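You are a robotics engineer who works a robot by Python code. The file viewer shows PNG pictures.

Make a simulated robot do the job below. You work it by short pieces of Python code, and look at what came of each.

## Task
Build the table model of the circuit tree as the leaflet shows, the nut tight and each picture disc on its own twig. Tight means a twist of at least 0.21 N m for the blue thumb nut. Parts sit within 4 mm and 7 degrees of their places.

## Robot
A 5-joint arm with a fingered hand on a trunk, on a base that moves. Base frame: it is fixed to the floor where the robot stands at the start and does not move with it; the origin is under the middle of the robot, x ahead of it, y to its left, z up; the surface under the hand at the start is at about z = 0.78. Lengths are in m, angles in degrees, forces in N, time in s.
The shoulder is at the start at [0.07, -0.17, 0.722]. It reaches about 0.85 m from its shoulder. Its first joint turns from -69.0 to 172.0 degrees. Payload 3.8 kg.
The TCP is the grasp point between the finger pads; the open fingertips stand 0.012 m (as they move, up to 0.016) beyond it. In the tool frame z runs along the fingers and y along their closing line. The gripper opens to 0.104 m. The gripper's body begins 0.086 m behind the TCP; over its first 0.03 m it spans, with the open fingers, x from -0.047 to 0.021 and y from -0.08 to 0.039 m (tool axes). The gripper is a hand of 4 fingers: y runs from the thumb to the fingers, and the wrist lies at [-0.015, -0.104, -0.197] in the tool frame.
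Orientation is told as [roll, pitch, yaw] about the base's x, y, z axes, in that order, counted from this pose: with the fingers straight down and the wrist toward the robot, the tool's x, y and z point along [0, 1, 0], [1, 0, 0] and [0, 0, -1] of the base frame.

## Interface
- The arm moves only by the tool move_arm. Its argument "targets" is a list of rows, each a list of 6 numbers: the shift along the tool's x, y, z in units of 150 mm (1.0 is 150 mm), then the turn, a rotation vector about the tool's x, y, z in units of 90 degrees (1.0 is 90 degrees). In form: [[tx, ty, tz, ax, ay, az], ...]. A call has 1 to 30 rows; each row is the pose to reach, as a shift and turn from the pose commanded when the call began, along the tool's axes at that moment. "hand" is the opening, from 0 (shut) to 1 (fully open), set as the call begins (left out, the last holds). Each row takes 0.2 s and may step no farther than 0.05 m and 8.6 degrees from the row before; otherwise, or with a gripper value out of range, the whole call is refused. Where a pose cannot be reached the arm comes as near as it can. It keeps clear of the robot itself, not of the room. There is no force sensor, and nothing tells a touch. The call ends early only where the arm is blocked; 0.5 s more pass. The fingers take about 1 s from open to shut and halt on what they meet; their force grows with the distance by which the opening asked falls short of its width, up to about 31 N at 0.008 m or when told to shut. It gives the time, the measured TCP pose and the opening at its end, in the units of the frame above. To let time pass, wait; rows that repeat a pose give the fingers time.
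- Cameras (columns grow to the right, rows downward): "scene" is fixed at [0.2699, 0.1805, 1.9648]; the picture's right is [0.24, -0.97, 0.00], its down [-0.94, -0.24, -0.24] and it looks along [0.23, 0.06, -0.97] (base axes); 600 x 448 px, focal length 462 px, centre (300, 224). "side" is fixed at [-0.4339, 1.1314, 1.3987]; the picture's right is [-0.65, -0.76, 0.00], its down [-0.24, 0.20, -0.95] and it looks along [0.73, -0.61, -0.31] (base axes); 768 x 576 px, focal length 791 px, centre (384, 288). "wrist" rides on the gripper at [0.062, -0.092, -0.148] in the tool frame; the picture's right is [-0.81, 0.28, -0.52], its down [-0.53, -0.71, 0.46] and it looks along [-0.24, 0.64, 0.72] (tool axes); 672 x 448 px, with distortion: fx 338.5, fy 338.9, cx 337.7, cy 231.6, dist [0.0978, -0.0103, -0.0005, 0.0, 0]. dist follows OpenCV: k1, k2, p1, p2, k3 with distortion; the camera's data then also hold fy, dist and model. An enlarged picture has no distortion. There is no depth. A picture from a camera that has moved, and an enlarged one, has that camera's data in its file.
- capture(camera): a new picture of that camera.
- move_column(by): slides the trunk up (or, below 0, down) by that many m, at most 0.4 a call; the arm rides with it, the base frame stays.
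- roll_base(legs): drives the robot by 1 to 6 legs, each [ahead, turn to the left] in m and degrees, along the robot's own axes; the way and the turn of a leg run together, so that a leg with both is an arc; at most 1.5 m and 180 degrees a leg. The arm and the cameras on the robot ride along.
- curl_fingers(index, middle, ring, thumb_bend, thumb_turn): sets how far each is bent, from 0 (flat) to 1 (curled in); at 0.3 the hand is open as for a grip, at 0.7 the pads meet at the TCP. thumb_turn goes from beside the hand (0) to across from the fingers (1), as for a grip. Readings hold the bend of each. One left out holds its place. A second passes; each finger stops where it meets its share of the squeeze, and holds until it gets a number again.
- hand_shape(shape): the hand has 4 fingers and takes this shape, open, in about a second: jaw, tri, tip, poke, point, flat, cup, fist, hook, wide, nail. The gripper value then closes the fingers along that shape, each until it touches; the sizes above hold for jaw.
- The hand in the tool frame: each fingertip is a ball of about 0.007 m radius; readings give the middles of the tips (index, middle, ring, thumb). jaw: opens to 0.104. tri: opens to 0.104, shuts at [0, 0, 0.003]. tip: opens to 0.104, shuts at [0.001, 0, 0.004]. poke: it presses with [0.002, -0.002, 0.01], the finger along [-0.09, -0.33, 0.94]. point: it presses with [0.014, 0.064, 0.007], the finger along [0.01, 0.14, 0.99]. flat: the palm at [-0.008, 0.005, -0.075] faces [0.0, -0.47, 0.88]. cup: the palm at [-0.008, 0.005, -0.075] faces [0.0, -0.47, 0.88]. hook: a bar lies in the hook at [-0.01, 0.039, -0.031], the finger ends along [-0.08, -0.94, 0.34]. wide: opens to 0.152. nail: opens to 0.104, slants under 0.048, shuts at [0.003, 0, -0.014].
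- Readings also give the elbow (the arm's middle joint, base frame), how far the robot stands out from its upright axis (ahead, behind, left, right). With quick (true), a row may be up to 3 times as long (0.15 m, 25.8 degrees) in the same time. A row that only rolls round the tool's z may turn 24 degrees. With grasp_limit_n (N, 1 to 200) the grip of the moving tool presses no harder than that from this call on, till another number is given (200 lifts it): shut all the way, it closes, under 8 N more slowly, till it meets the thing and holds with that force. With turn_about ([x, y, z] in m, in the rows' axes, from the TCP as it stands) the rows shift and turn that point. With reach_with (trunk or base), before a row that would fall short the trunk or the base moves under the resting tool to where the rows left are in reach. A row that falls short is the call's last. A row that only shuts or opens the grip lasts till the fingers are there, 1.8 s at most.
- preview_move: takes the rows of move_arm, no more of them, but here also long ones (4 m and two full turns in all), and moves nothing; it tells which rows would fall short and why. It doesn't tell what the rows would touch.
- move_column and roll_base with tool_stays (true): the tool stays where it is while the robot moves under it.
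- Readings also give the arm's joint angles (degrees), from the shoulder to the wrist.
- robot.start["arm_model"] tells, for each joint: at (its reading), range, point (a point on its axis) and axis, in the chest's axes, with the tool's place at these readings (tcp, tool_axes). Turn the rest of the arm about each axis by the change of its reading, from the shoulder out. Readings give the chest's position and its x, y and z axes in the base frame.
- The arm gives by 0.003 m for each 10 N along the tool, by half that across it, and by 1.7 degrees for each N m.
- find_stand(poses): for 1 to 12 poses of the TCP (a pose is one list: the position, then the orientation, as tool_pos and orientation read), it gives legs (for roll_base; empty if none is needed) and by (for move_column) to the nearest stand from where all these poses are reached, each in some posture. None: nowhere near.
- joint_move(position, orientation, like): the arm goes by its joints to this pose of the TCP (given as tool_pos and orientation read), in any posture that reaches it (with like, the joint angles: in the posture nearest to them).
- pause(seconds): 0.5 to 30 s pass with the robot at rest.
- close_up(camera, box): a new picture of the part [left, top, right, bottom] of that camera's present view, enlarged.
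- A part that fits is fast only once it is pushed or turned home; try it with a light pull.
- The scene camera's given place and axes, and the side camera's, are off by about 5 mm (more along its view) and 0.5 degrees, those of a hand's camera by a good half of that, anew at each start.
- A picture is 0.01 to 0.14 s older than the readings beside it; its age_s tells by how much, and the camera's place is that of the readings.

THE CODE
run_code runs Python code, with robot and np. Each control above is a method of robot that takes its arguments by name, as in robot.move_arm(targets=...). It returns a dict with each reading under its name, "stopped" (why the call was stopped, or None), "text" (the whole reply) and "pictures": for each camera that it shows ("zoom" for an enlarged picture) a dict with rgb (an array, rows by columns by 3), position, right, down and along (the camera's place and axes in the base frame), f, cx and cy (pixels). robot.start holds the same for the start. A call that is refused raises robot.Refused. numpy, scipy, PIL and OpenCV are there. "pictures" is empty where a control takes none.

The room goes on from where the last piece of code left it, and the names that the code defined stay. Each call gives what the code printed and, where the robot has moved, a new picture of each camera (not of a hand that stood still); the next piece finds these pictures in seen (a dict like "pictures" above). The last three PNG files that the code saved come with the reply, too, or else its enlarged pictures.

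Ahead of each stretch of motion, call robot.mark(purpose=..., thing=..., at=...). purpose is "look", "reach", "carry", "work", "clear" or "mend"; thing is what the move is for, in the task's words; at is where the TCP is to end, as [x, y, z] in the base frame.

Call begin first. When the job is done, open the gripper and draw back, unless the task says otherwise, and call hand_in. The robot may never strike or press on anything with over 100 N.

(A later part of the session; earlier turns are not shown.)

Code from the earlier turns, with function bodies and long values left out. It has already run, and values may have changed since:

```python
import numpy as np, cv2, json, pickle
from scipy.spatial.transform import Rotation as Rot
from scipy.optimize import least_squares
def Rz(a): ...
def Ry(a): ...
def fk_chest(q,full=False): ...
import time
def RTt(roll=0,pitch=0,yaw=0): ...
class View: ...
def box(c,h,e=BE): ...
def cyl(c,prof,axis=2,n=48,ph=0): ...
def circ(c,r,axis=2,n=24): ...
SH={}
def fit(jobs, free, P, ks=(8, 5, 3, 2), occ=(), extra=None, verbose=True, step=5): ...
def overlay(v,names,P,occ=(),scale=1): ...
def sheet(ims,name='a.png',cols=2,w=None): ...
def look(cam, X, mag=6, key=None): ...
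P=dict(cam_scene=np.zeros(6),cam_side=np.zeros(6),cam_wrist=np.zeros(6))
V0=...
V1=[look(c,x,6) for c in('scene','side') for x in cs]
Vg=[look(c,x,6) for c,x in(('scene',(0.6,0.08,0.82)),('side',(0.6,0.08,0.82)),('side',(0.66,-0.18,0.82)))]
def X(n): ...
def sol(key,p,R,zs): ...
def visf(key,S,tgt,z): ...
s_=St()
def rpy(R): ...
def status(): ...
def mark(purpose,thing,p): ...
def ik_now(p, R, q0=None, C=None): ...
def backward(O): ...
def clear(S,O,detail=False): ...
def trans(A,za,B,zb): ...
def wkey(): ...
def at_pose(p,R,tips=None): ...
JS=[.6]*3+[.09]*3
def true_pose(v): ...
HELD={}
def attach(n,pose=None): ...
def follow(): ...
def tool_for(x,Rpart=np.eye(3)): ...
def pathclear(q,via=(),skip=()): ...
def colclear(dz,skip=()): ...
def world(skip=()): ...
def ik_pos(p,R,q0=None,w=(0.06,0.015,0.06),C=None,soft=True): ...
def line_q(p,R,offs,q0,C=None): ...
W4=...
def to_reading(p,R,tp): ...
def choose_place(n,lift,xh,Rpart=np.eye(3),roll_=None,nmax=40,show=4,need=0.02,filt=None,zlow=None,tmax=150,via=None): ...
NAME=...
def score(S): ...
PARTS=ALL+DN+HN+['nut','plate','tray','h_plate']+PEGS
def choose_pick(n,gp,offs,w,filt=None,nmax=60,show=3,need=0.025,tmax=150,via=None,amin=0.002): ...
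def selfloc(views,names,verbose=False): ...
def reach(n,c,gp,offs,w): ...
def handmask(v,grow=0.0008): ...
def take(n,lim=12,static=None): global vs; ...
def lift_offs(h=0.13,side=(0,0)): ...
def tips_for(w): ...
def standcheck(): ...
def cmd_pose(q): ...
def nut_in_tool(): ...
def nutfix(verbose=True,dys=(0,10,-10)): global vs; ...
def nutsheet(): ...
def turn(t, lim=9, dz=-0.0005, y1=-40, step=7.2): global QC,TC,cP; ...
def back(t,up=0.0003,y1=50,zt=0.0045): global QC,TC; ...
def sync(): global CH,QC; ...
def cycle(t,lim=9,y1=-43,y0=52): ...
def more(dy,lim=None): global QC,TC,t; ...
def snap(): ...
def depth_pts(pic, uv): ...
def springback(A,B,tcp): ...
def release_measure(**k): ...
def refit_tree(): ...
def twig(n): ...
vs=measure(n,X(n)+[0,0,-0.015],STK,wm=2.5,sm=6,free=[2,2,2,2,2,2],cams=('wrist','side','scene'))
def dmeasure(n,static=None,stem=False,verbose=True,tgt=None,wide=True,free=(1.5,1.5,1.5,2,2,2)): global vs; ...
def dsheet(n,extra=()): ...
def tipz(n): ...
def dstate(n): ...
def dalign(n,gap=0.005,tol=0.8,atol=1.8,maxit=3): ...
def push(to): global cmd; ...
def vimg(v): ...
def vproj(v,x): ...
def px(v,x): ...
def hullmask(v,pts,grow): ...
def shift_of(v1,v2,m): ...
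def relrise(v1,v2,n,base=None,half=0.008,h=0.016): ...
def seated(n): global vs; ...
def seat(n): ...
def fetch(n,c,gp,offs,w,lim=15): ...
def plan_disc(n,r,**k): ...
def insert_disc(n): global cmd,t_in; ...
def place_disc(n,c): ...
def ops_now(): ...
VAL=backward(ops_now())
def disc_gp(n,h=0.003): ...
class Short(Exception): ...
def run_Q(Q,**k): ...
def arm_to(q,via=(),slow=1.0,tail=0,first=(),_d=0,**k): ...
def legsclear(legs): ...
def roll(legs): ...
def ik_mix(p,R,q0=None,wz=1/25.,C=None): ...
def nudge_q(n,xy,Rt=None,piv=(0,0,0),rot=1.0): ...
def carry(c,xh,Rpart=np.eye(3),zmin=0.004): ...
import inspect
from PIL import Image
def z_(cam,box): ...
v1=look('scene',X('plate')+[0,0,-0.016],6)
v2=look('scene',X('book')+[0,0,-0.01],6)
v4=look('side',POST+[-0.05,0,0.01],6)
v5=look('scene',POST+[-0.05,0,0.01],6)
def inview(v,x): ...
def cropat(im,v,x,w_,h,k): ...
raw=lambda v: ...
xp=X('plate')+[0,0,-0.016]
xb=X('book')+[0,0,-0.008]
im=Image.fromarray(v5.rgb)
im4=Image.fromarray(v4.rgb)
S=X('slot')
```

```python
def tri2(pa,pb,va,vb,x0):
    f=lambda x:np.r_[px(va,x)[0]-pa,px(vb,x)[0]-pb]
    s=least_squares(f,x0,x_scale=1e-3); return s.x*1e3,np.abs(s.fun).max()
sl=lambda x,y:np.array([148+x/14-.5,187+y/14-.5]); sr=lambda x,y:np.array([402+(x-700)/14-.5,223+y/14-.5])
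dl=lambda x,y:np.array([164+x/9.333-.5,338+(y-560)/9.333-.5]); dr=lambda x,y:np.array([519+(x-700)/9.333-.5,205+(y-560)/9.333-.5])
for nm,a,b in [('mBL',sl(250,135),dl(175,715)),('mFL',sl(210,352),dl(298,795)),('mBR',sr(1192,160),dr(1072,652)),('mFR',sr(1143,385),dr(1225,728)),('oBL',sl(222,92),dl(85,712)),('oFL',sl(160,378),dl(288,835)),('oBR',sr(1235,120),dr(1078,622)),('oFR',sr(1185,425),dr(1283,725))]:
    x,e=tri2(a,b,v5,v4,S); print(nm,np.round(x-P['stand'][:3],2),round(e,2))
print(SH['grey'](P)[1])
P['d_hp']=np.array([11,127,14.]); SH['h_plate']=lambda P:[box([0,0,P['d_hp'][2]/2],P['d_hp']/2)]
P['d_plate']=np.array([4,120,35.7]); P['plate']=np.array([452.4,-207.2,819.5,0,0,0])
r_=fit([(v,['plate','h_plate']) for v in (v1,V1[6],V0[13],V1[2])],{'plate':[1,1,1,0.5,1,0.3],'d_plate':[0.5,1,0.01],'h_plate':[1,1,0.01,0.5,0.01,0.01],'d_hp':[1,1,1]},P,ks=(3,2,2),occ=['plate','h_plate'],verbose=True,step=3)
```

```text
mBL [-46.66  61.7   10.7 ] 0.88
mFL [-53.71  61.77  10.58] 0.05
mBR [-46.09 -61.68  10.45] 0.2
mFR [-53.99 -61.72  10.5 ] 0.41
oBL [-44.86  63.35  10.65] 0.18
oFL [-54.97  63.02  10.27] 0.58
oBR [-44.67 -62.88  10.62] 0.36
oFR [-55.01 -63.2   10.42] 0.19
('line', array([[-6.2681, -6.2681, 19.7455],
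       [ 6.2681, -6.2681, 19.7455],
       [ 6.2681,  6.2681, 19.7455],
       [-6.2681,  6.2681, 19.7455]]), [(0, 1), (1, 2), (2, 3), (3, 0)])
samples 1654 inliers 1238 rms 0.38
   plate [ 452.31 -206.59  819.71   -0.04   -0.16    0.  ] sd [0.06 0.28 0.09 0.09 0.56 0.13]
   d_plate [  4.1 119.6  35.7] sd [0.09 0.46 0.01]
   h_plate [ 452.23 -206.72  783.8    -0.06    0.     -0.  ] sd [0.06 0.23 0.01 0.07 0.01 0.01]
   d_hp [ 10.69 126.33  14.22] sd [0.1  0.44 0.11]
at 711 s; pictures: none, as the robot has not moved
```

```python
P['d_slot']=np.array([10.2,126.3,10.5]); P['slot']=np.r_[P['stand'][:3]+[-50.0,0,0],0,0,0]
def slotp(P):
    a,b,h=P['d_slot']; V=np.array([[-3.75,-61.7,h+.01],[3.75,-61.7,h+.01],[3.75,61.7,h+.01],[-3.75,61.7,h+.01]])
    return [box([0,0,h/2],P['d_slot']/2),('line',V,[(0,1),(1,2),(2,3),(3,0)])]
SH['slot']=slotp; P['d_stand'][6:10]=[-50,10.2,126.3,10.5]
P['d_plate']=np.array([4,120,35.8]); P['plate']=np.array([452.3,-206.65,819.7,0,0,0]); P['h_plate'][:2]=[452.3,-206.65]; P['h_plate'][3]=0
print(np.round(s_.tips*1e3,1),s_.w, s_.r.get('fingers') if hasattr(s_,'r') else vars(s_).keys())
for w_ in(0,0.004,0.012,0.02,0.03,0.05): print(w_,np.round(np.array(tips_for(w_))*1e3,1).tolist())
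PSEAT=X('slot')+[0,0,0.0358]
Ot=[o for o in world(('plate',)) if o[0] not in('table',)]
def hcl(top,dv,r,pit,w_,dz=(0,0.008,0.016,0.024),O=Ot,h=-0.009):
    R=RTt(r,pit,0); p=top+[0,dv,h]-R@np.array([0,0,0.0037])
    return clear(np.vstack([at_pose(p+[0,0,z],R,tips_for(w_)) for z in dz]),O)
for r in(-24,-12,0,12,24):
    for dv in(-0.04,-0.02,0,0.02,0.04):
        print('roll',r,'dv',dv,[(pit,)+tuple(hcl(PSEAT,dv,r,pit,0.002)[:3]) for pit in(-3,-8,-12,-16)])
```

```text
[[  8.9  21.8   3.8]
 [ -8.8  21.7   3.9]
 [-24.7  -6.8 -55.7]
 [  0.  -23.2   2.7]] 0.0276 None
0 [[9.0, 7.8, 3.7], [-9.0, 8.0, 4.0], [-25.6, -8.2, -56.4], [-0.3, -9.0, 2.7]]
0.004 [[9.0, 9.8, 3.7], [-9.0, 10.0, 4.0], [-25.6, -8.2, -56.4], [-0.3, -11.0, 2.7]]
0.012 [[9.0, 13.8, 3.7], [-9.0, 14.0, 4.0], [-25.6, -8.2, -56.4], [-0.3, -15.0, 2.7]]
0.02 [[9.0, 17.8, 3.7], [-9.0, 18.0, 4.0], [-25.6, -8.2, -56.4], [-0.3, -19.0, 2.7]]
0.03 [[9.0, 22.8, 3.7], [-9.0, 23.0, 4.0], [-25.6, -8.2, -56.4], [-0.3, -24.0, 2.7]]
0.05 [[9.0, 32.8, 3.7], [-9.0, 33.0, 4.0], [-25.6, -8.2, -56.4], [-0.3, -34.0, 2.7]]
roll -24 dv -0.04 [(-3, -0.0029, 's1', 122), (-8, 0.003, 'long', 3), (-12, 0.006, 'long', 4), (-16, 0.0063, 'stand', 47)]
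roll -24 dv -0.02 [(-3, -0.0043, 's1', 73), (-8, 0.0024, 'long', 15), (-12, 0.0054, 'long', 16), (-16, 0.0063, 'stand', 47)]
roll -24 dv 0 [(-3, -0.0026, 's1', 197), (-8, 0.0022, 'long', 16), (-12, 0.0052, 'long', 16), (-16, 0.0063, 'stand', 47)]
roll -24 dv 0.02 [(-3, 0.0044, 'purple', 12), (-8, 0.0073, 'stand', 11), (-12, 0.007, 'stand', 47), (-16, 0.0063, 'stand', 47)]
roll -24 dv 0.04 [(-3, 0.0044, 'purple', 12), (-8, 0.0073, 'stand', 11), (-12, 0.007, 'stand', 47), (-16, 0.0063, 'stand', 47)]
roll -12 dv -0.04 [(-3, -0.0023, 's1', 61), (-8, 0.0043, 's1', 61), (-12, 0.0069, 'stand', 47), (-16, 0.0062, 'stand', 47)]
roll -12 dv -0.02 [(-3, -0.0035, 's1', 12), (-8, 0.0036, 'long', 4), (-12, 0.0063, 'long', 4), (-16, 0.0062, 'stand', 47)]
roll -12 dv 0 [(-3, -0.0041, 's1', 12), (-8, 0.0022, 'long', 16), (-12, 0.0053, 'long', 16), (-16, 0.0062, 'stand', 47)]
roll -12 dv 0.02 [(-3, 0.0003, 'purple', 199), (-8, 0.0035, 'long', 16), (-12, 0.0063, 'long', 16), (-16, 0.0062, 'stand', 47)]
roll -12 dv 0.04 [(-3, 0.0047, 'purple', 13), (-8, 0.0076, 'stand', 47), (-12, 0.0069, 'stand', 47), (-16, 0.0062, 'stand', 47)]
roll 0 dv -0.04 [(-3, 0.0047, 'purple', 13), (-8, 0.0076, 'stand', 47), (-12, 0.0069, 'stand', 47), (-16, 0.0062, 'stand', 47)]
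roll 0 dv -0.02 [(-3, -0.0024, 's1', 61), (-8, 0.004, 'long', 4), (-12, 0.0069, 'long', 4), (-16, 0.0062, 'stand', 47)]
roll 0 dv 0 [(-3, -0.0041, 's1', 12), (-8, 0.002, 'long', 16), (-12, 0.005, 'long', 16), (-16, 0.0062, 'stand', 47)]
roll 0 dv 0.02 [(-3, -0.0041, 's1', 12), (-8, 0.002, 'long', 16), (-12, 0.005, 'long', 16), (-16, 0.0062, 'stand', 47)]
roll 0 dv 0.04 [(-3, 0.0007, 's1', 85), (-8, 0.0076, 'stand', 47), (-12, 0.0069, 'stand', 47), (-16, 0.0062, 'stand', 47)]
roll 12 dv -0.04 [(-3, 0.0039, 'purple', 12), (-8, 0.0075, 'stand', 47), (-12, 0.0068, 'stand', 47), (-16, 0.0061, 'stand', 47)]
roll 12 dv -0.02 [(-3, 0.0024, 'long', 4), (-8, 0.0056, 'long', 4), (-12, 0.0068, 'stand', 47), (-16, 0.0061, 'stand', 47)]
roll 12 dv 0 [(-3, -0.0023, 's1', 61), (-8, 0.0032, 'long', 16), (-12, 0.0057, 'long', 16), (-16, 0.0061, 'stand', 47)]
roll 12 dv 0.02 [(-3, -0.0044, 's1', 73), (-8, 0.0016, 'long', 16), (-12, 0.0044, 'long', 16), (-16, 0.0061, 'stand', 47)]
roll 12 dv 0.04 [(-3, -0.0044, 's1', 73), (-8, 0.0025, 's1', 135), (-12, 0.0068, 'stand', 47), (-16, 0.0061, 'stand', 47)]
roll 24 dv -0.04 [(-3, 0.0034, 'purple', 12), (-8, 0.0071, 'stand', 23), (-12, 0.0067, 'stand', 47), (-16, 0.006, 'stand', 47)]
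roll 24 dv -0.02 [(-3, 0.0034, 'purple', 12), (-8, 0.0071, 'stand', 23), (-12, 0.0067, 'stand', 47), (-16, 0.006, 'stand', 47)]
roll 24 dv 0 [(-3, -0.0006, 'long', 2), (-8, 0.0041, 'long', 4), (-12, 0.0067, 'stand', 47), (-16, 0.006, 'stand', 47)]
roll 24 dv 0.02 [(-3, -0.0029, 'long', 14), (-8, 0.001, 'long', 16), (-12, 0.0034, 'long', 16), (-16, 0.006, 'stand', 47)]
roll 24 dv 0.04 [(-3, -0.0048, 's1', 134), (-8, 0.0011, 'long', 15), (-12, 0.0038, 'long', 16), (-16, 0.006, 'stand', 47)]
at 711 s; pictures: none, as the robot has not moved
```

```python
PIT=-7.; DV={0:-0.04,-12:0.04,-20:0.03,12:-0.03}; PH=-0.0085
def plate_pose(top,r,y=0):
    R=RTt(r,PIT,y); return top+[0,DV[r],PH]-R@np.array([0,0,0.0037]),R
plate_gp=lambda r,y:plate_pose(X('plate'),r,y-2.0)
Oall=[o for o in world(('plate',)) if o[0] not in('table',)]
for r in DV:
    p,R=plate_pose(PSEAT,r); p2,R2=plate_gp(r,0)
    print(r,'place',{k:v[0] for k,v in clear(np.vstack([at_pose(p+[0,0,z],R,tips_for(w_)) for z in(0,0.01,0.02,0.03) for w_ in(0,0.012)]),Oall,True).items()},
      'pick',{k:v[0] for k,v in clear(np.vstack([at_pose(p2+[0,0,z],R2,tips_for(w_)) for z in(0,0.02,0.05,0.1) for w_ in(0,0.028)]),Oall,True).items()},clear(np.vstack([at_pose(p2+[0,0,z],R2,tips_for(0.028)) for z in(0,0.02,0.05,0.08,0.1)]),[o for o in Oall if o[0] in('ledge','wall')]))
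t0=time.time(); opts=[]
for r in DV:
    pa,Ra=plate_gp(r,0); pb,Rb=plate_pose(PSEAT,r)
    A=sol(('plate2',r,PIT),pa,Ra,[0.808,0.90]); B=sol(('slot2',r,PIT),pb,Rb,[0.818,0.90]); tg=PSEAT+[0,0,-0.02]
    B2=visf(('plate2',r,len(B),B.sum()),B,tg,tg[2]+0.04) if len(B) else B
    print(r,len(A),len(B),len(B2),round(time.time()-t0)); opts.append((r,0,A,B2))
```

```text
0 place {'stand': 0.0081, 'purple': 0.0045, 'blue': 0.01, 's1': 0.011, 'long': 0.0107} pick {'h_plate': 0.0045, 'ledge': -0.0044} (-0.0044, 'ledge', 56)
-12 place {'stand': 0.0081, 'purple': 0.0047, 'blue': 0.01, 's1': 0.0115, 'root': 0.0114, 'long': 0.0118} pick {'h_plate': 0.0046} (9, '', -1)
-20 place {'stand': 0.0078, 'purple': 0.0047, 'blue': 0.0098, 's1': 0.0112, 'root': 0.0108, 'long': 0.0107} pick {'h_plate': 0.0043} (9, '', -1)
12 place {'stand': 0.008, 'purple': 0.0042, 'blue': 0.0096, 's1': 0.011, 'root': 0.0099, 'long': 0.0088} pick {'h_plate': 0.0044, 'ledge': -0.0211} (-0.0211, 'ledge', 58)
0 309 372 278 2
-12 443 321 253 4
-20 468 332 246 6
12 0 504 380 8
at 711 s; pictures: none, as the robot has not moved
```

```python
PIT=-8.; opts=[]
for r in(-12,-20):
    pa,Ra=plate_gp(r,0); pb,Rb=plate_pose(PSEAT,r)
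    A=sol(('plate2',r,PIT),pa,Ra,[0.808,0.90]); B=sol(('slot2',r,PIT),pb,Rb,[0.818,0.90]); tg=PSEAT+[0,0,-0.02]
    opts.append((r,0,A,visf(('plate2',r,len(B),B.sum()),B,tg,tg[2]+0.04)))
P['d_bs']=np.array([7.7,42.7,31.,5.5])
_bookdisc=SH['book']
def bookp(P):
    r,l,l2,rn=P['d_bs']; return _bookdisc(P)+[cyl([0,0,0],[(r,-l),(r,-l2),(rn,-26.5)],2,32)]
SH['book']=bookp
fit([(V1[7],['book']),(V1[5],['book']),(v2,['book']),(Vg[2],['book'])],{'book':[.5,.5,.5,1,.01,.01],'d_bs':[.5,1,1,1]},P,ks=(3,2,2),occ=PARTS,verbose=True,step=3)
O_=ops_now(); O_[0]=('plate',opts,0.82,0.90); VAL.update(backward(O_))
for l in VAL['plate']:
    i=l['va'].argmin(); j=l['vb'].argmin(); print(l['r'],round(l['va'][i],1),np.round(l['A'][i],2),round(l['vb'][j],1),np.round(l['B'][j],2))
print(colclear(0.07)[0])
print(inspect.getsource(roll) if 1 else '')
```

```text
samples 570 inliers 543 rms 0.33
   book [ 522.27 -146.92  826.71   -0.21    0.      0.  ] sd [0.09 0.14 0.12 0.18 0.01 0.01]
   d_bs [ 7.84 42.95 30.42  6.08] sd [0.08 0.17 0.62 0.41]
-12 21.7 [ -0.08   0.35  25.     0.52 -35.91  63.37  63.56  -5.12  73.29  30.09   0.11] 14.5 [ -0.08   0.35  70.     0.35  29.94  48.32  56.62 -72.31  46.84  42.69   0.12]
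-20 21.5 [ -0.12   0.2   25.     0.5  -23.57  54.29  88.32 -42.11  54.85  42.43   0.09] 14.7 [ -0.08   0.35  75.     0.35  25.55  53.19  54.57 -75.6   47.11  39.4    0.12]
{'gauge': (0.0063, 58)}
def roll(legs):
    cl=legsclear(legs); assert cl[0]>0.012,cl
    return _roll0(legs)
at 711 s; pictures: none, as the robot has not moved
```

```python
n='plate'; w=0.022
def offs(r,y): return [np.array([0,0,0.022]),np.array([0,0.004,0.055]),np.array([0,0.015,0.10])]
Cp=choose_pick(n,plate_gp,offs,w,show=6,via=10,need=0.018,nmax=50)
```

```text
37.2 r-20 y0 [-0.12  0.35 20.    0.41] [-49  88  79 -20  93] [-37  86 100 -73  77] cost 8.8 col +0.075 ab legs [[-0.15, -7.75], [0.0, -51.42]] col +0.018 clear (0.0248, 'shelf', 7) end (0.0536, 'book', 21) appr (0.0097, 'h_plate') []
37.6 r-20 y0 [-0.12  0.4  65.    0.14] [130 118  58 -90 -76] [119 116  64 -96 -66] cost 8.5 col +0.041 ab legs [[0.0, -7.29], [-0.11, -6.88]] col -0.225 clear (0.0183, 'gauge', 55) end (0.0647, 'book', 1030) appr (0.0097, 'h_plate') []
37.9 r-20 y0 [-0.12  0.15 10.    0.45] [  1  31  98 -61  17] [  6  34 113 -80  16] cost 10.9 col +0.075 ab legs [[-0.35, 8.88], [0.0, -78.05]] col +0.052 clear (0.0227, 'book', 4817) end (0.031, 'book', 19) appr (0.0097, 'h_plate') []
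38.1 r-20 y0 [-0.12  0.15  5.    0.41] [  8  26 101 -67   8] [ 15  26 113 -86   5] cost 10.8 col +0.075 ab legs [[-0.35, 8.88], [0.0, -83.05]] col +0.018 clear (0.0248, 'shelf', 7) end (0.0532, 'book', 22) appr (0.0097, 'h_plate') []
38.2 r-20 y0 [-0.08  0.5  45.    0.09] [126 103  43 -87 -76] [119  99  55 -92 -69] cost 8.3 col +0.042 ab legs [[0.0, -34.17]] col -0.275 clear (0.0188, 'gauge', 55) end (0.0656, 'book', 1030) appr (0.0097, 'h_plate') []
38.7 r-20 y0 [-0.12  0.4  25.    0.44] [-44  77  62  -7  84] [-57  92  37  47 107] cost 6.8 col +0.075 ba legs [[-0.11, -21.45], [0.0, -32.71]] col +0.045 clear (0.0212, 'book', 6220) end (0.0327, 'book', 31) appr (0.0097, 'h_plate') [[  44.   49.   61. -103.   58.]]
at 711 s; pictures: none, as the robot has not moved
```

```python
l=[l for l in VAL['plate'] if l['r']==-20][0]
for c in Cp[:6]:
    s=c[3]; T=trans(s[None,:],0.82,l['B'],0.90)[0]+l['vb']; i=np.argsort(T)[:2]
    print(np.round(s[:4],2),np.round(s[4:9]).astype(int),'->',[(round(T[j],1),np.round(l['B'][j][:4],2).tolist(),np.round(l['B'][j][4:9]).astype(int).tolist(),round(l['B'][j][10],3)) for j in i])
for lb in VAL['book']:
    for i in np.argsort(lb['va'])[:3]:
        T=trans(lb['A'][i][None,:],0.83,lb['B'],1.13)[0]+lb['vb']; j=T.argmin()
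        print('book',lb['r'],round(lb['va'][i],1),np.round(lb['A'][i][:9],2).tolist(),'->',np.round(lb['B'][j][:9],2).tolist())
```

```text
[-0.12  0.35 20.    0.41] [-49  88  79 -20  93] -> [(np.float64(22.0), [0.0, 0.45, 60.0, 0.32], [16, 48, 91, -95, 46], np.float64(0.062)), (np.float64(23.5), [-0.04, 0.4, 70.0, 0.41], [14, 50, 68, -78, 54], np.float64(0.116))]
[-0.12  0.4  65.    0.14] [130 118  58 -90 -76] -> [(np.float64(24.8), [-0.12, 0.3, 100.0, 0.06], [57, 87, 32, -82, 20], np.float64(0.052)), (np.float64(25.9), [-0.12, 0.3, 95.0, 0.08], [55, 81, 37, -84, 22], np.float64(0.049))]
[-0.12  0.15 10.    0.45] [  1  31  98 -61  17] -> [(np.float64(22.9), [-0.08, 0.35, 75.0, 0.35], [26, 53, 55, -76, 47], np.float64(0.116)), (np.float64(23.0), [-0.04, 0.3, 80.0, 0.39], [20, 52, 57, -79, 55], np.float64(0.116))]
[-0.12  0.15  5.    0.41] [  8  26 101 -67   8] -> [(np.float64(23.3), [-0.08, 0.35, 75.0, 0.35], [26, 53, 55, -76, 47], np.float64(0.116)), (np.float64(23.4), [0.0, 0.45, 60.0, 0.32], [16, 48, 91, -95, 46], np.float64(0.062))]
[-0.08  0.5  45.    0.09] [126 103  43 -87 -76] -> [(np.float64(25.7), [-0.12, 0.3, 100.0, 0.06], [57, 87, 32, -82, 20], np.float64(0.052)), (np.float64(26.6), [-0.12, 0.3, 95.0, 0.08], [55, 81, 37, -84, 22], np.float64(0.049))]
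[-0.12  0.4  25.    0.44] [-44  77  62  -7  84] -> [(np.float64(23.8), [0.0, 0.5, 55.0, 0.34], [14, 47, 92, -91, 44], np.float64(0.073)), (np.float64(24.4), [-0.04, 0.45, 65.0, 0.41], [12, 49, 71, -76, 52], np.float64(0.116))]
book 0 5.8 [-0.08, 0.35, 65.0, 0.38, 135.7, 125.83, 20.75, -68.46, -74.6] -> [-0.08, 0.35, 65.0, 0.1, 76.41, 51.42, 39.29, -85.05, 17.78]
book 0 7.2 [-0.08, 0.3, 70.0, 0.46, 142.43, 131.9, 21.8, -62.35, -78.58] -> [-0.08, 0.3, 70.0, 0.14, 73.71, 53.29, 34.67, -79.8, 21.94]
book 0 7.2 [-0.04, 0.35, 65.0, 0.43, 141.62, 130.63, 24.78, -68.83, -81.27] -> [-0.04, 0.5, 115.0, 0.1, 99.91, 125.42, 31.95, -79.93, -13.48]
book 12 5.5 [-0.08, 0.3, 65.0, 0.4, 140.56, 126.06, 23.03, -77.02, -70.02] -> [-0.08, 0.3, 65.0, 0.05, 88.63, 48.3, 30.08, -80.54, 21.09]
book 12 6.2 [-0.12, 0.25, 70.0, 0.41, 141.24, 126.94, 21.16, -71.63, -67.15] -> [-0.08, 0.5, 90.0, 0.05, 106.39, 95.79, 33.39, -86.16, -7.27]
book 12 6.5 [0.0, 0.35, 60.0, 0.4, 142.67, 128.72, 29.08, -84.91, -77.07] -> [0.0, 0.45, 120.0, 0.11, 114.19, 127.48, 51.77, -92.17, -11.93]
at 711 s; pictures: none, as the robot has not moved
```

```python
for c in Cp[:6]:
    s=c[3]; p,R=plate_gp(c[1],c[2]); Cb=(np.array([s[0],s[1],0]),Rz(s[2])); q,zq,e=ik_now(p,R,s[4:9],C=Cb); zt=p[2]-zq; Cb=(np.array([s[0],s[1],zt]),Cb[1])
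    Q=line_q(p,R,offs(0,0),q,Cb); dr=[np.round(np.degrees(Rot.from_matrix(Cb[1]@fk_chest(x)[1]@R.T).as_rotvec()),1).tolist() for x in Q]
    E=[]
    for d in([0.01,0,0],[-0.01,0,0],[0,0.01,0],[0,-0.01,0],[0,0,1],[0,0,-1]):
        C2=(np.array([s[0]+d[0],s[1]+d[1],zt]),Rz(s[2]+d[2])); q2,e2=ik_pos(p,R,q,C=C2,soft=False); E.append(np.abs(e2).max())
    print(np.round(s[:3],2),'zt %.3f'%zt,np.round(q),[np.round(x).astype(int).tolist() for x in Q],dr,'err',np.round(max(E),1))
```

```text
[-0.12  0.35 20.  ] zt 1.227 [-49.  88.  79. -20.  93.] [[-50, 91, 88, -41, 94], [-46, 89, 94, -57, 88], [-37, 86, 100, -73, 77]] [[-10.2, -2.8, -6.3], [-18.5, -6.2, -11.2], [-26.0, -8.1, -16.1]] err 6.6
[-0.12  0.4  65.  ] zt 0.950 [130. 118.  58. -90. -76.] [[127, 118, 59, -91, -73], [123, 117, 61, -93, -70], [119, 116, 64, -96, -66]] [[-0.9, 0.3, -0.9], [-2.2, 0.6, -2.0], [-4.0, 0.6, -3.5]] err 2.4
[-0.12  0.15 10.  ] zt 1.260 [  1.  31.  98. -61.  17.] [[2, 33, 102, -64, 18], [3, 34, 107, -71, 18], [6, 34, 113, -80, 16]] [[-0.8, -0.4, -0.6], [-1.8, -0.9, -1.3], [-2.8, -1.1, -2.0]] err 1.0
[-0.12  0.15  5.  ] zt 1.226 [  8.  26. 101. -67.   8.] [[9, 26, 104, -71, 8], [11, 27, 108, -77, 7], [15, 26, 113, -86, 5]] [[-0.6, -0.2, -0.5], [-1.3, -0.4, -1.1], [-1.7, -0.3, -1.4]] err 1.0
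[-0.08  0.5  45.  ] zt 0.900 [126. 103.  43. -87. -76.] [[124, 102, 45, -88, -75], [122, 101, 49, -90, -73], [119, 99, 55, -92, -69]] [[-1.7, -0.4, -1.2], [-3.9, -1.0, -2.6], [-6.8, -2.3, -4.5]] err 2.6
[-0.12  0.4  25.  ] zt 1.253 [-44.  77.  62.  -7.  84.] [[-58, 88, 59, 3, 101], [-57, 90, 47, 28, 104], [-57, 92, 37, 47, 107]] [[4.6, 6.6, 1.1], [15.0, 10.0, 7.7], [22.7, 13.3, 12.4]] err 7.0
at 711 s; pictures: none, as the robot has not moved
```

```python
NAME.setdefault('plate','name plate'); print(NAME['plate'],NAME.get('book'))
c=Cp[3]
tp,err=reach(n,c,plate_gp,offs,w); status()
sheet([overlay(vs[0],['plate','h_plate','book'],P),overlay(vs[1],['plate','h_plate','book'],P)],cols=2,w=672)
```

```text
name plate book disc
ended short: row 6 (row 6: the arm can't take that pose from this posture; short by 0.022 m and 3.0 degrees) going on from row 5 dev 1.3
rot err [ 0.    0.54 -0.02] q [  6.8  26.5 102.4 -67.6  10. ] clear {'plate': 0.0089, 'h_plate': 0.0097}
  selfloc j [ 0.22  1.7   0.06  0.04 -0.02  0.04] score 130
  rot err [ 0.    0.2  -0.01] dist [  1.7  -3.7 -22.2]
  selfloc j [-0.32  0.28 -0.33  0.02  0.01 -0.03] score 161
  err [-0.9 -0.4  1. ] rpy [-19.9  -7.9  -2.2] tips [[16.4, 37.4, -7.8], [14.8, 20.9, -2.4], [-20.2, 29.8, -9.2]]
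t 728.0 tcp [ 451.4 -176.   816. ] rpy [-19.87  -7.96  -2.19] base [-0.122  0.139  6.399] zt 1.2258 q [  7.1  26.7 102.  -67.5  10.1] w 0.0216 | fk err [-1.5  2.2  0.1] [-0.21  0.09 -0.02]
at 728 s; pictures: scene, wrist, side, a.png
```

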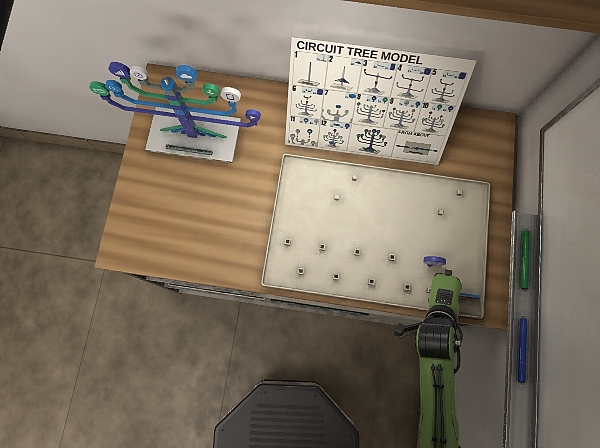

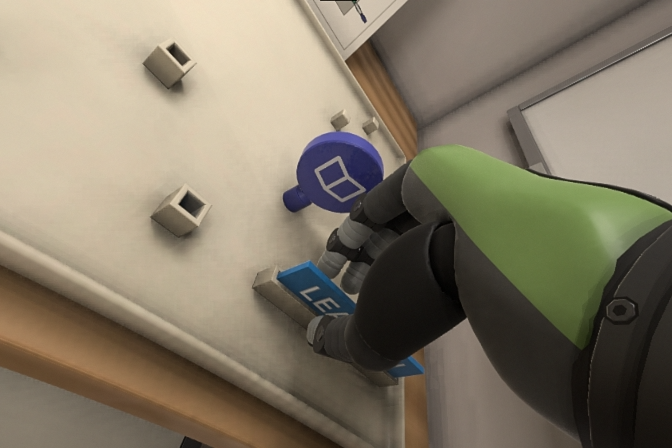

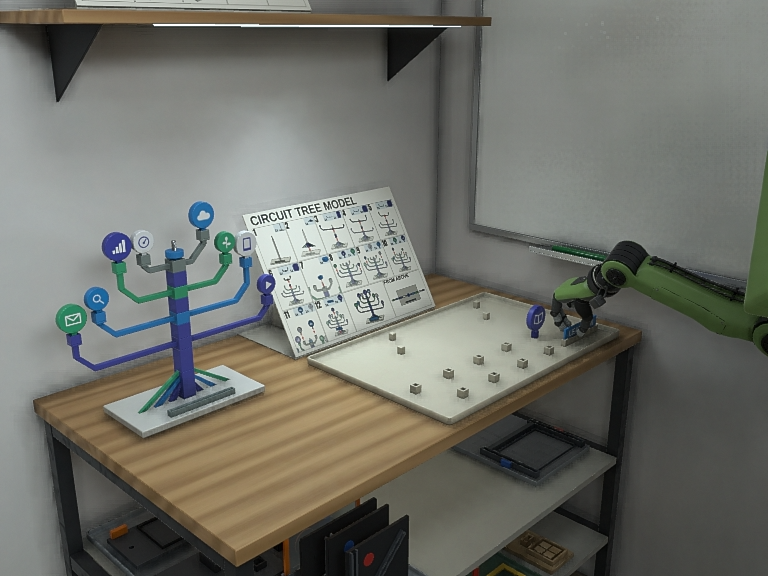

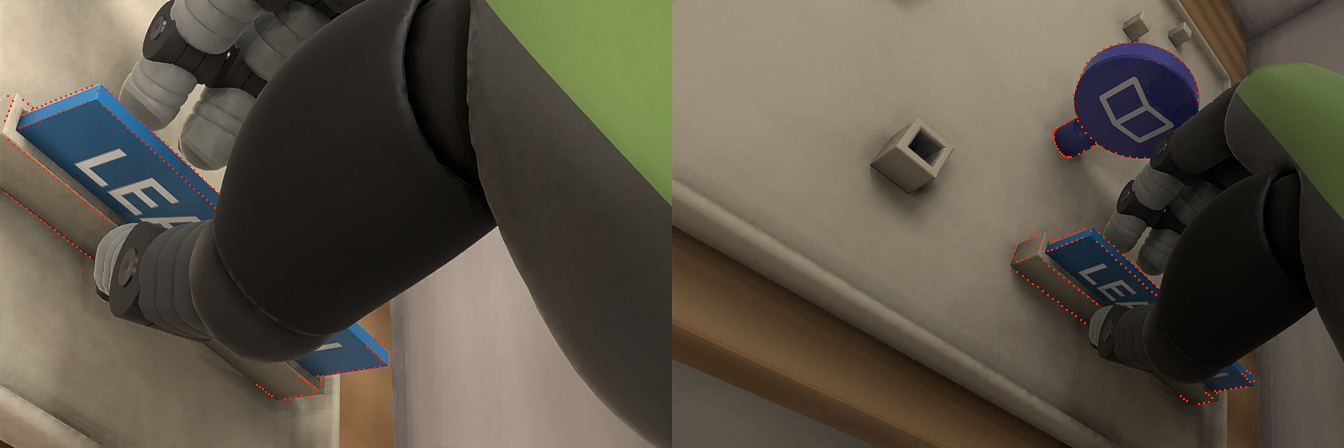

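```python
pg,Rg=plate_gp(-20,0); pg=pg+[0.0003,0,-0.0018]; Rg=RTt(-20,PIT,-0.8)
pr,Rr=to_reading(pg,Rg,tp); q,e=ik_pos(pr,Rr,s_.q,soft=False); print(np.round(e,2),np.round((pr-s_.p)*1e3,1),np.round(q-s_.q,2))
assert run_Q([s_.q,q])
take(n,lim=14,static=['book','h_plate']); status(); print(np.round(s_.tips*1e3,1))
sd=handmask(look('side',X('plate')+[0,0,-0.01],6))
sheet([overlay(vs[0],['plate'],P),cropat(overlay(sd,['plate'],P),sd,X('plate')+[0,0.01,-0.005],336,224,2)],cols=2,w=672)
```

```text
[-0.01 -0.64  0.03] [ 1.2  0.4 -2.8] [-0.19 -0.19 -0.47  1.23 -1.41]
closed w 0.0012 part moved [-0.8 -0.  -0.1  0.2 -0.2  0.3] in hand [-29.9   0.3   4.3]
t 729.7 tcp [ 453.8 -177.9  813.9] rpy [-20.7   -8.13  -1.02] base [-0.122  0.139  6.4  ] zt 1.2258 q [  7.   26.7 101.5 -66.4   8.8] w 0.0012 | fk err [-0.8  1.6 -0.3] [-0.15 -0.01 -0.09]
[[  7.9   6.5   4.1]
 [ -7.6   5.9   3.9]
 [-25.6  -6.6 -55.9]
 [  0.3  -9.1   3.3]]
at 730 s; pictures: scene, wrist, side, a.png
```

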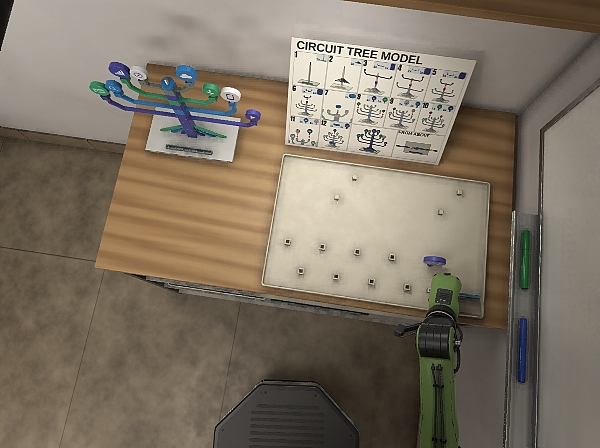

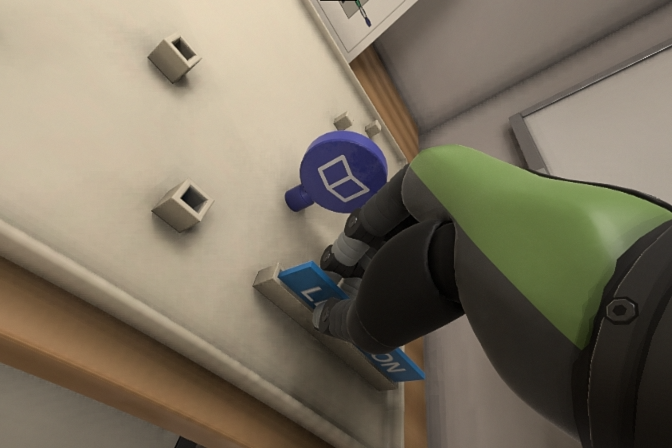

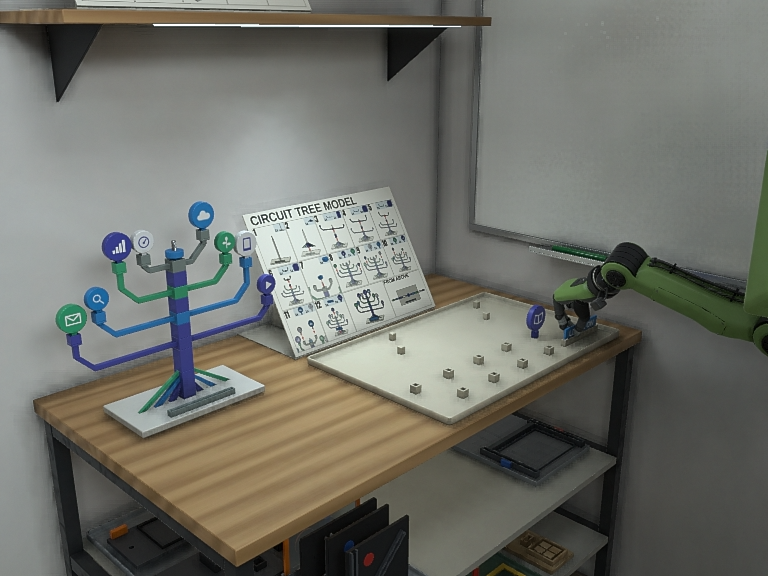

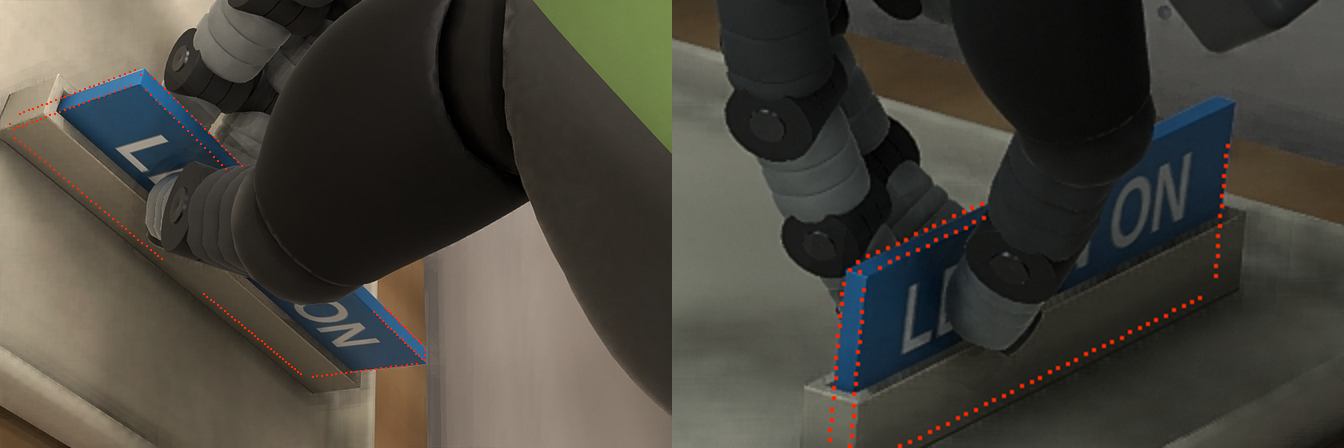

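```python
P['plate']=np.array([452.3,-206.65,819.7,0,0,0]); tp=selfloc(vs,['plate','h_plate','book']); attach(n,tp); print(np.round(HELD['t']*1e3,1),np.round(rpy(HELD['R'].T),1))
xh=PSEAT+[-0.012,0,0.008]
C=choose_place(n,lift_offs(0.10),xh,roll_=-20,zlow=PSEAT[2]-0.01,via=8,show=5,need=0.013)
```

```text
selfloc j [-1.09  0.79 -0.64 -0.    0.03  0.03] score 188
[-29.9   1.    4.4] [-20.7  -8.1  -1. ]
lift [ 14.  29. 113. -85.   7.] {'h_plate': -0.001, 'table': 0.0026}
24.4 [-0.04  0.3  80.    0.38] [ 18  52  61 -82  56] cost 5.5 col +0.005 ba legs [[0.0, 39.74], [0.18, 33.86]] col +0.000 clear (0.015, 'stand', 6366) end (0.015, 'stand', 81) []
24.6 [-0.08  0.35 75.    0.35] [ 23  53  58 -79  49] cost 6.8 col +0.000 ba legs [[0.0, 76.26], [0.21, -7.66]] col -0.023 clear (0.0202, 'ledge', 70) end (0.015, 'stand', 1733) []
24.8 [-0.04  0.4  70.    0.4 ] [ 12  50  71 -81  55] cost 6.8 col +0.022 ba legs [[0.0, 68.83], [0.27, -5.23]] col +0.000 clear (0.015, 'stand', 7410) end (0.015, 'stand', 81) []
24.9 [ 0.    0.45 60.    0.31] [ 16  49  94 -99  46] cost 7.6 col +0.000 ba legs [[0.0, 70.84], [0.33, -17.24]] col -0.070 clear (0.0202, 'ledge', 70) end (0.015, 'stand', 1733) []
25.3 [-0.08  0.3  85.    0.41] [ 23  54  38 -66  55] cost 6.1 col +0.036 ba legs [[0.0, 59.57], [0.17, 19.03]] col +0.000 clear (0.015, 'stand', 7332) end (0.015, 'stand', 81) []
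at 730 s; pictures: none, as the robot has not moved
```

```python
c=C[0]; Ql=c[5]; mark('carry',NAME[n],tool_for(PSEAT)[0])
arm_to(Ql[-1],via=Ql[2:-1],first=Ql[:2],slow=0.6); follow(); status(); print(np.round(s_.tips*1e3,1))
x0=P[n].copy(); time.sleep(0.9); k=wkey(); tg=X(n)+[0,0,-0.018]
vs=[handmask(View('wrist',robot.close_up(camera='wrist',box=[200,240,470,420])['pictures']['zoom'],k)),handmask(look('side',tg,6)),handmask(look('scene',tg,6))]
sheet([overlay(vs[0],['plate'],P),cropat(overlay(vs[1],['plate'],P),vs[1],tg,336,224,2)],cols=2,w=672)
```

```text
t 731.6 tcp [ 455.5 -178.1  913.3] rpy [-23.6  -9.   -3. ] base [-0.122  0.14   6.4  ] zt 1.2258 q [ 14.1  29.2 112.5 -84.1   7. ] w 0.0003 | fk err [-0.8  1.1  0.4] [-0.06  0.02 -0.12]
[[  8.4   5.6   3.2]
 [ -7.6   5.9   3.9]
 [-25.2  -5.2 -65.4]
 [ -0.2  -8.1   2.9]]
at 732 s; pictures: scene, wrist, side, a.png
```

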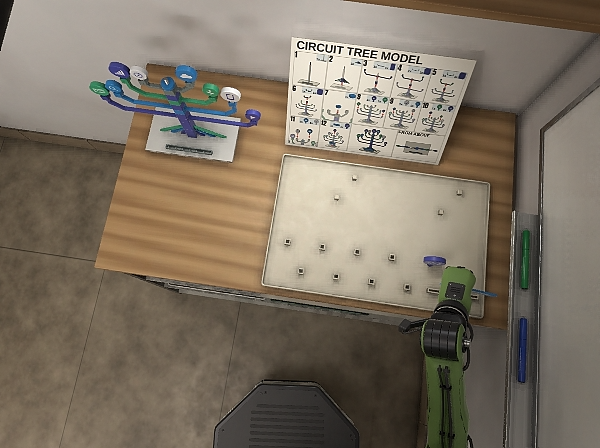

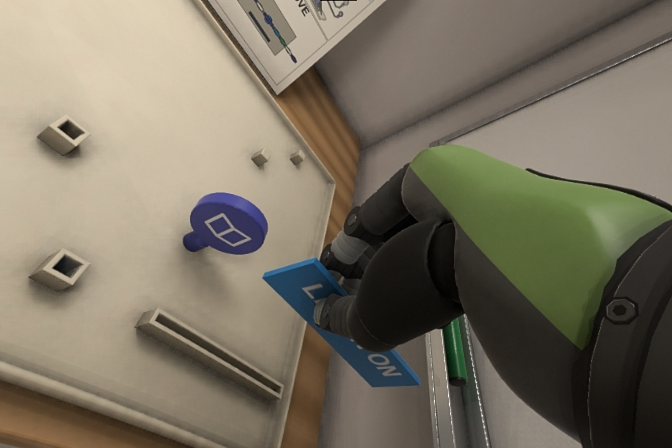

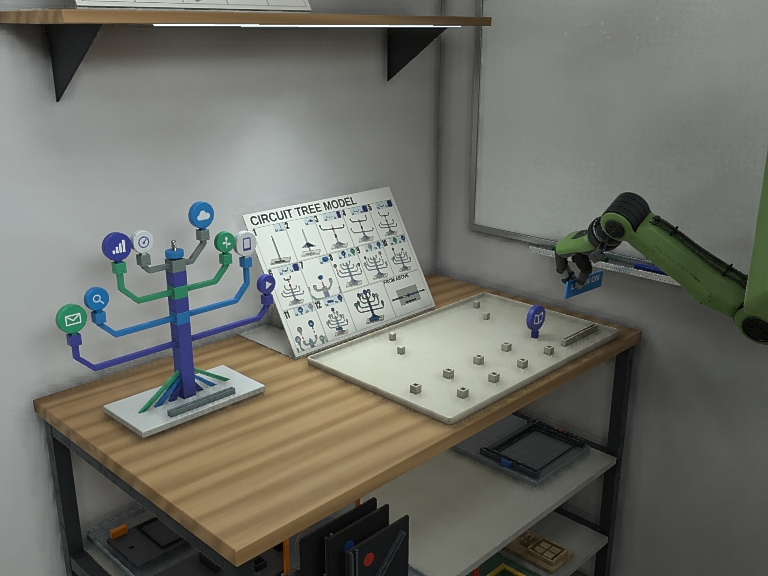

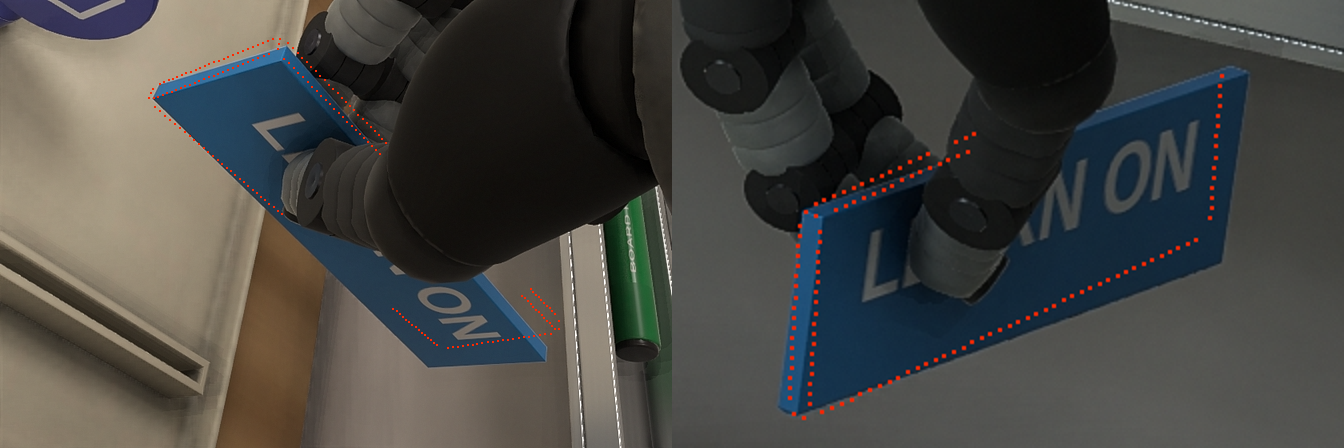

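```python
def pfit(vs,static=(),starts=None,dims=False,ks=(9,6,3,2),js=JS):
    n='plate'; k=vs[0].key; x0=P[n].copy(); d0=P['d_plate'].copy(); best=None; j0=P.get('j_'+k,np.zeros(6)).copy()
    for d in starts or ([0]*6,[0,0,0,0,-3,0],[0,0,0,0,3,0],[0,0,0,1.5,0,0],[0,0,0,-1.5,0,0]):
        P[n]=x0+d; P['d_plate']=d0.copy(); P['j_'+k]=j0.copy(); fr={n:[3,3,3,4,6,4],'j_'+k:js}
        if dims: fr['d_plate']=[0.1,0.5,1.5]
        sc=score(fit([(v,[n,*static]) for v in vs],fr,P,ks=ks,occ=PARTS,verbose=False,step=4))
        if best is None or sc>best[0]: best=(sc,P[n].copy(),P['d_plate'].copy(),P['j_'+k].copy())
    P[n],P['d_plate'],P['j_'+k]=best[1:]; print('  plate',np.round(P[n],2),'change',np.round(P[n]-x0,1),'j',np.round(P['j_'+k],2),'score %.0f'%best[0],np.round(P['d_plate'],1) if dims else '')
    if HELD.get('n')==n: attach(n,true_pose(vs[0]))
pfit(vs,starts=[[-2,0,0,y,p,r] for y in(-2,-4) for p in(-3,-7) for r in(0,2)],dims=True,ks=(14,9,6,3,2))
print(np.round(HELD['t']*1e3,1),np.round(rpy(HELD['R'].T),1))
sheet([overlay(vs[0],['plate'],P),cropat(overlay(vs[1],['plate'],P),vs[1],tg,336,224,2)],cols=2,w=672)
```

```text
plate [ 450.9  -207.12  919.22   -4.96   -3.85   -0.67] change [-2.9  0.1 -2.1 -2.5 -3.   2.2] j [ 0.74  1.12 -0.03  0.05 -0.02  0.08] score 477 [  4.  119.6  35.3]
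[-29.9  -0.6   5. ] [-22.9  -5.1   2. ]
at 732 s; pictures: a.png
```

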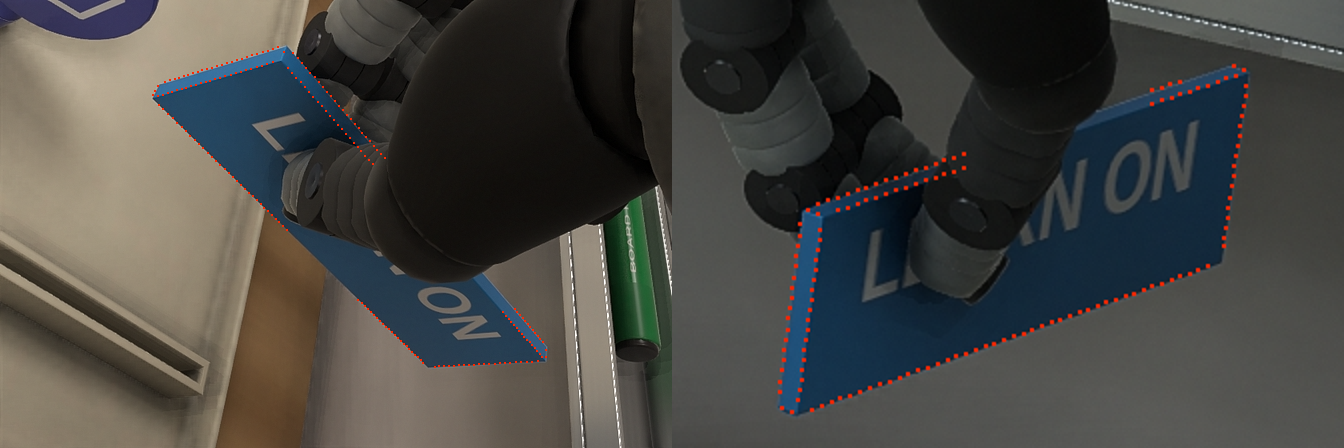

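```python
P['d_plate']=np.array([4,119.8,35.7]); PSEAT=X('slot')+[0,0,0.0357]; RP=Ry(-2)
t=c[4]; print(legsclear(t['legs']))
roll(t['legs']); follow(); status()
def plate_views():
    time.sleep(0.9); k=wkey(); tg=X('plate')+[0,0,-0.022]
    return [handmask(View('wrist',robot.close_up(camera='wrist',box=[180,235,486,439])['pictures']['zoom'],k)),handmask(look('side',tg,6)),handmask(look('scene',tg,6))]
vs=plate_views(); pfit(vs[:2]); print(np.round(HELD['t']*1e3,1),np.round(rpy(HELD['R'].T),1))
xh=PSEAT+[-0.010,0,0.024]; ph,Rh=tool_for(xh,RP)
q,zq,e=ik_mix(ph,Rh,c[3][4:9],wz=1/12.); print(np.round(q,1),'z %+.1f'%((zq-ph[2])*1e3),e,pathclear(q))
```

```text
(0.0305, 'book', 1270)
t 736.0 tcp [415.8 775.8 913.1] rpy [-23.6  -9.1  71.8] base [-0.045  0.303 81.132] zt 1.2265 q [ 14.   29.3 112.5 -84.    7.2] w 0.0 | fk err [ 0.5 -0.1 -0.2] [-0.01 -0.09  0.05]
  plate [442.11 763.25 920.02  65.86  -5.86  -2.29] change [-1.1 -1.7 -0.3 -3.9 -1.8 -1.7] j [-0.1  -0.31  0.09 -0.02  0.01 -0.01] score 274 
[-30.2  -2.2   5.2] [-20.8  -3.4   5.7]
[ 16.8  51.7  55.3 -74.6  52.7] z -33.6 2.5779275068459797 (-0.0045, 'stand', 2302)
at 736 s; pictures: scene, wrist, side, 3235_zoom.png, 3236_zoom.png, 3237_zoom.png
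```

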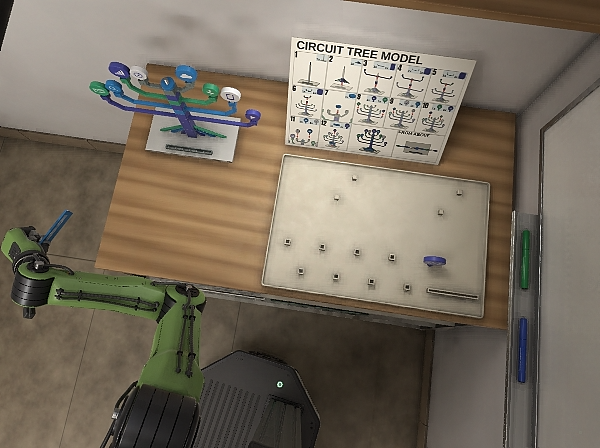

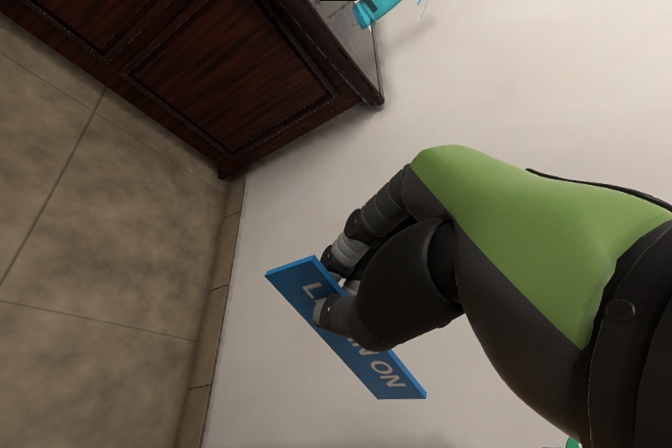

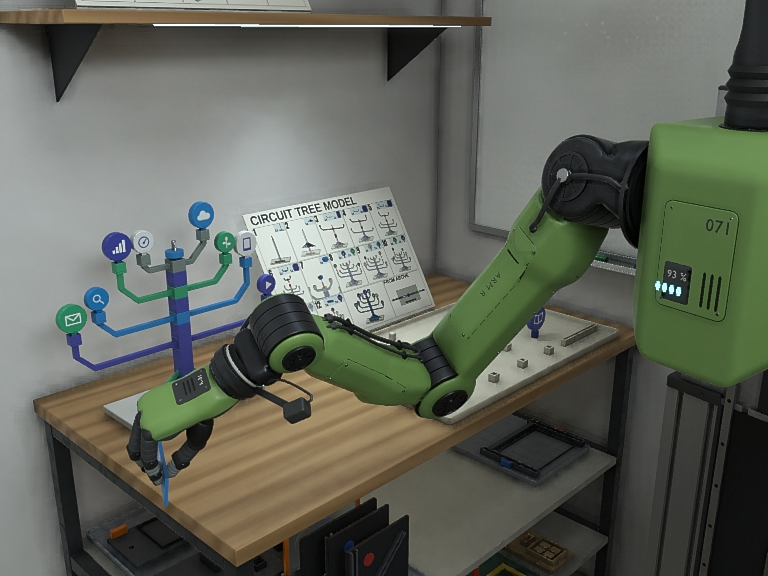

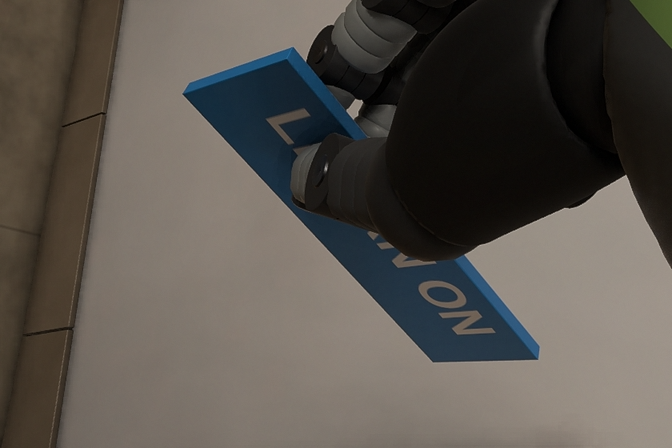

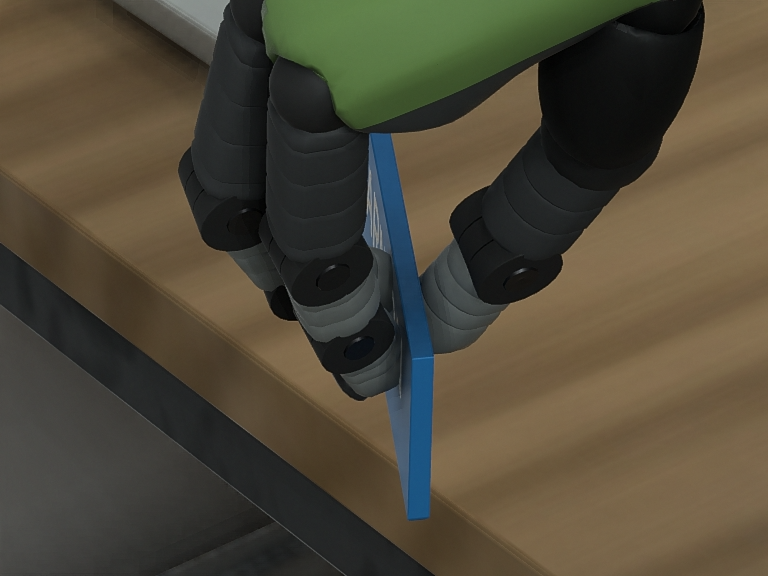

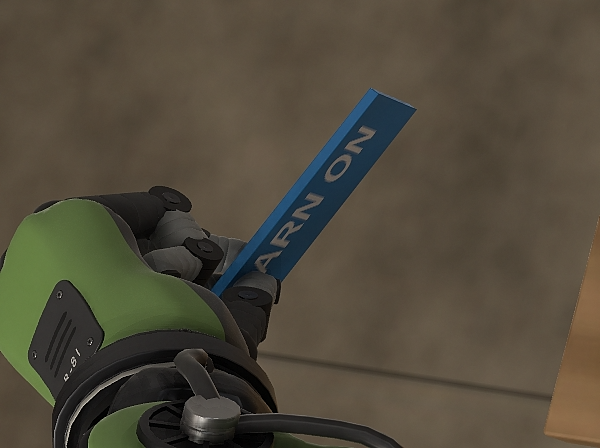

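```python
print(np.round(s_.tips*1e3,1)); pfit(vs); print(np.round(HELD['t']*1e3,1),np.round(rpy(HELD['R'].T),1))
print('tips in plate frame',np.round((s_.tips[[0,1,3]]-HELD['t'])@HELD['R']*1e3,1).tolist())
print({k:(v if not isinstance(v,dict) or k!='pictures' else '') for k,v in s_.last.items()} if hasattr(s_,'last') else vars(s_).keys())
sheet([overlay(v,['plate'],P) for v in vs],cols=2,w=672)
```

```text
[[  9.3   5.5   3.7]
 [-10.2   4.5   3.4]
 [-25.4  -3.4 -66. ]
 [ -0.2  -8.1   2.9]]
  plate [441.05 762.63 920.48  64.8   -5.63  -3.1 ] change [-1.1 -0.6  0.5 -1.1  0.2 -0.8] j [ 0.16  0.14 -0.54  0.    0.06  0.02] score 542 
[-30.1  -3.5   3.6] [-19.8  -3.8   6.7]
tips in plate frame [[5.5, 37.9, -12.8], [6.2, 19.6, -6.0], [-7.2, 27.7, -9.8]]
dict_keys(['r', 'p', 'R', 'q', 'zt', 'base', 'tips', 'w'])
at 736 s; pictures: a.png
```

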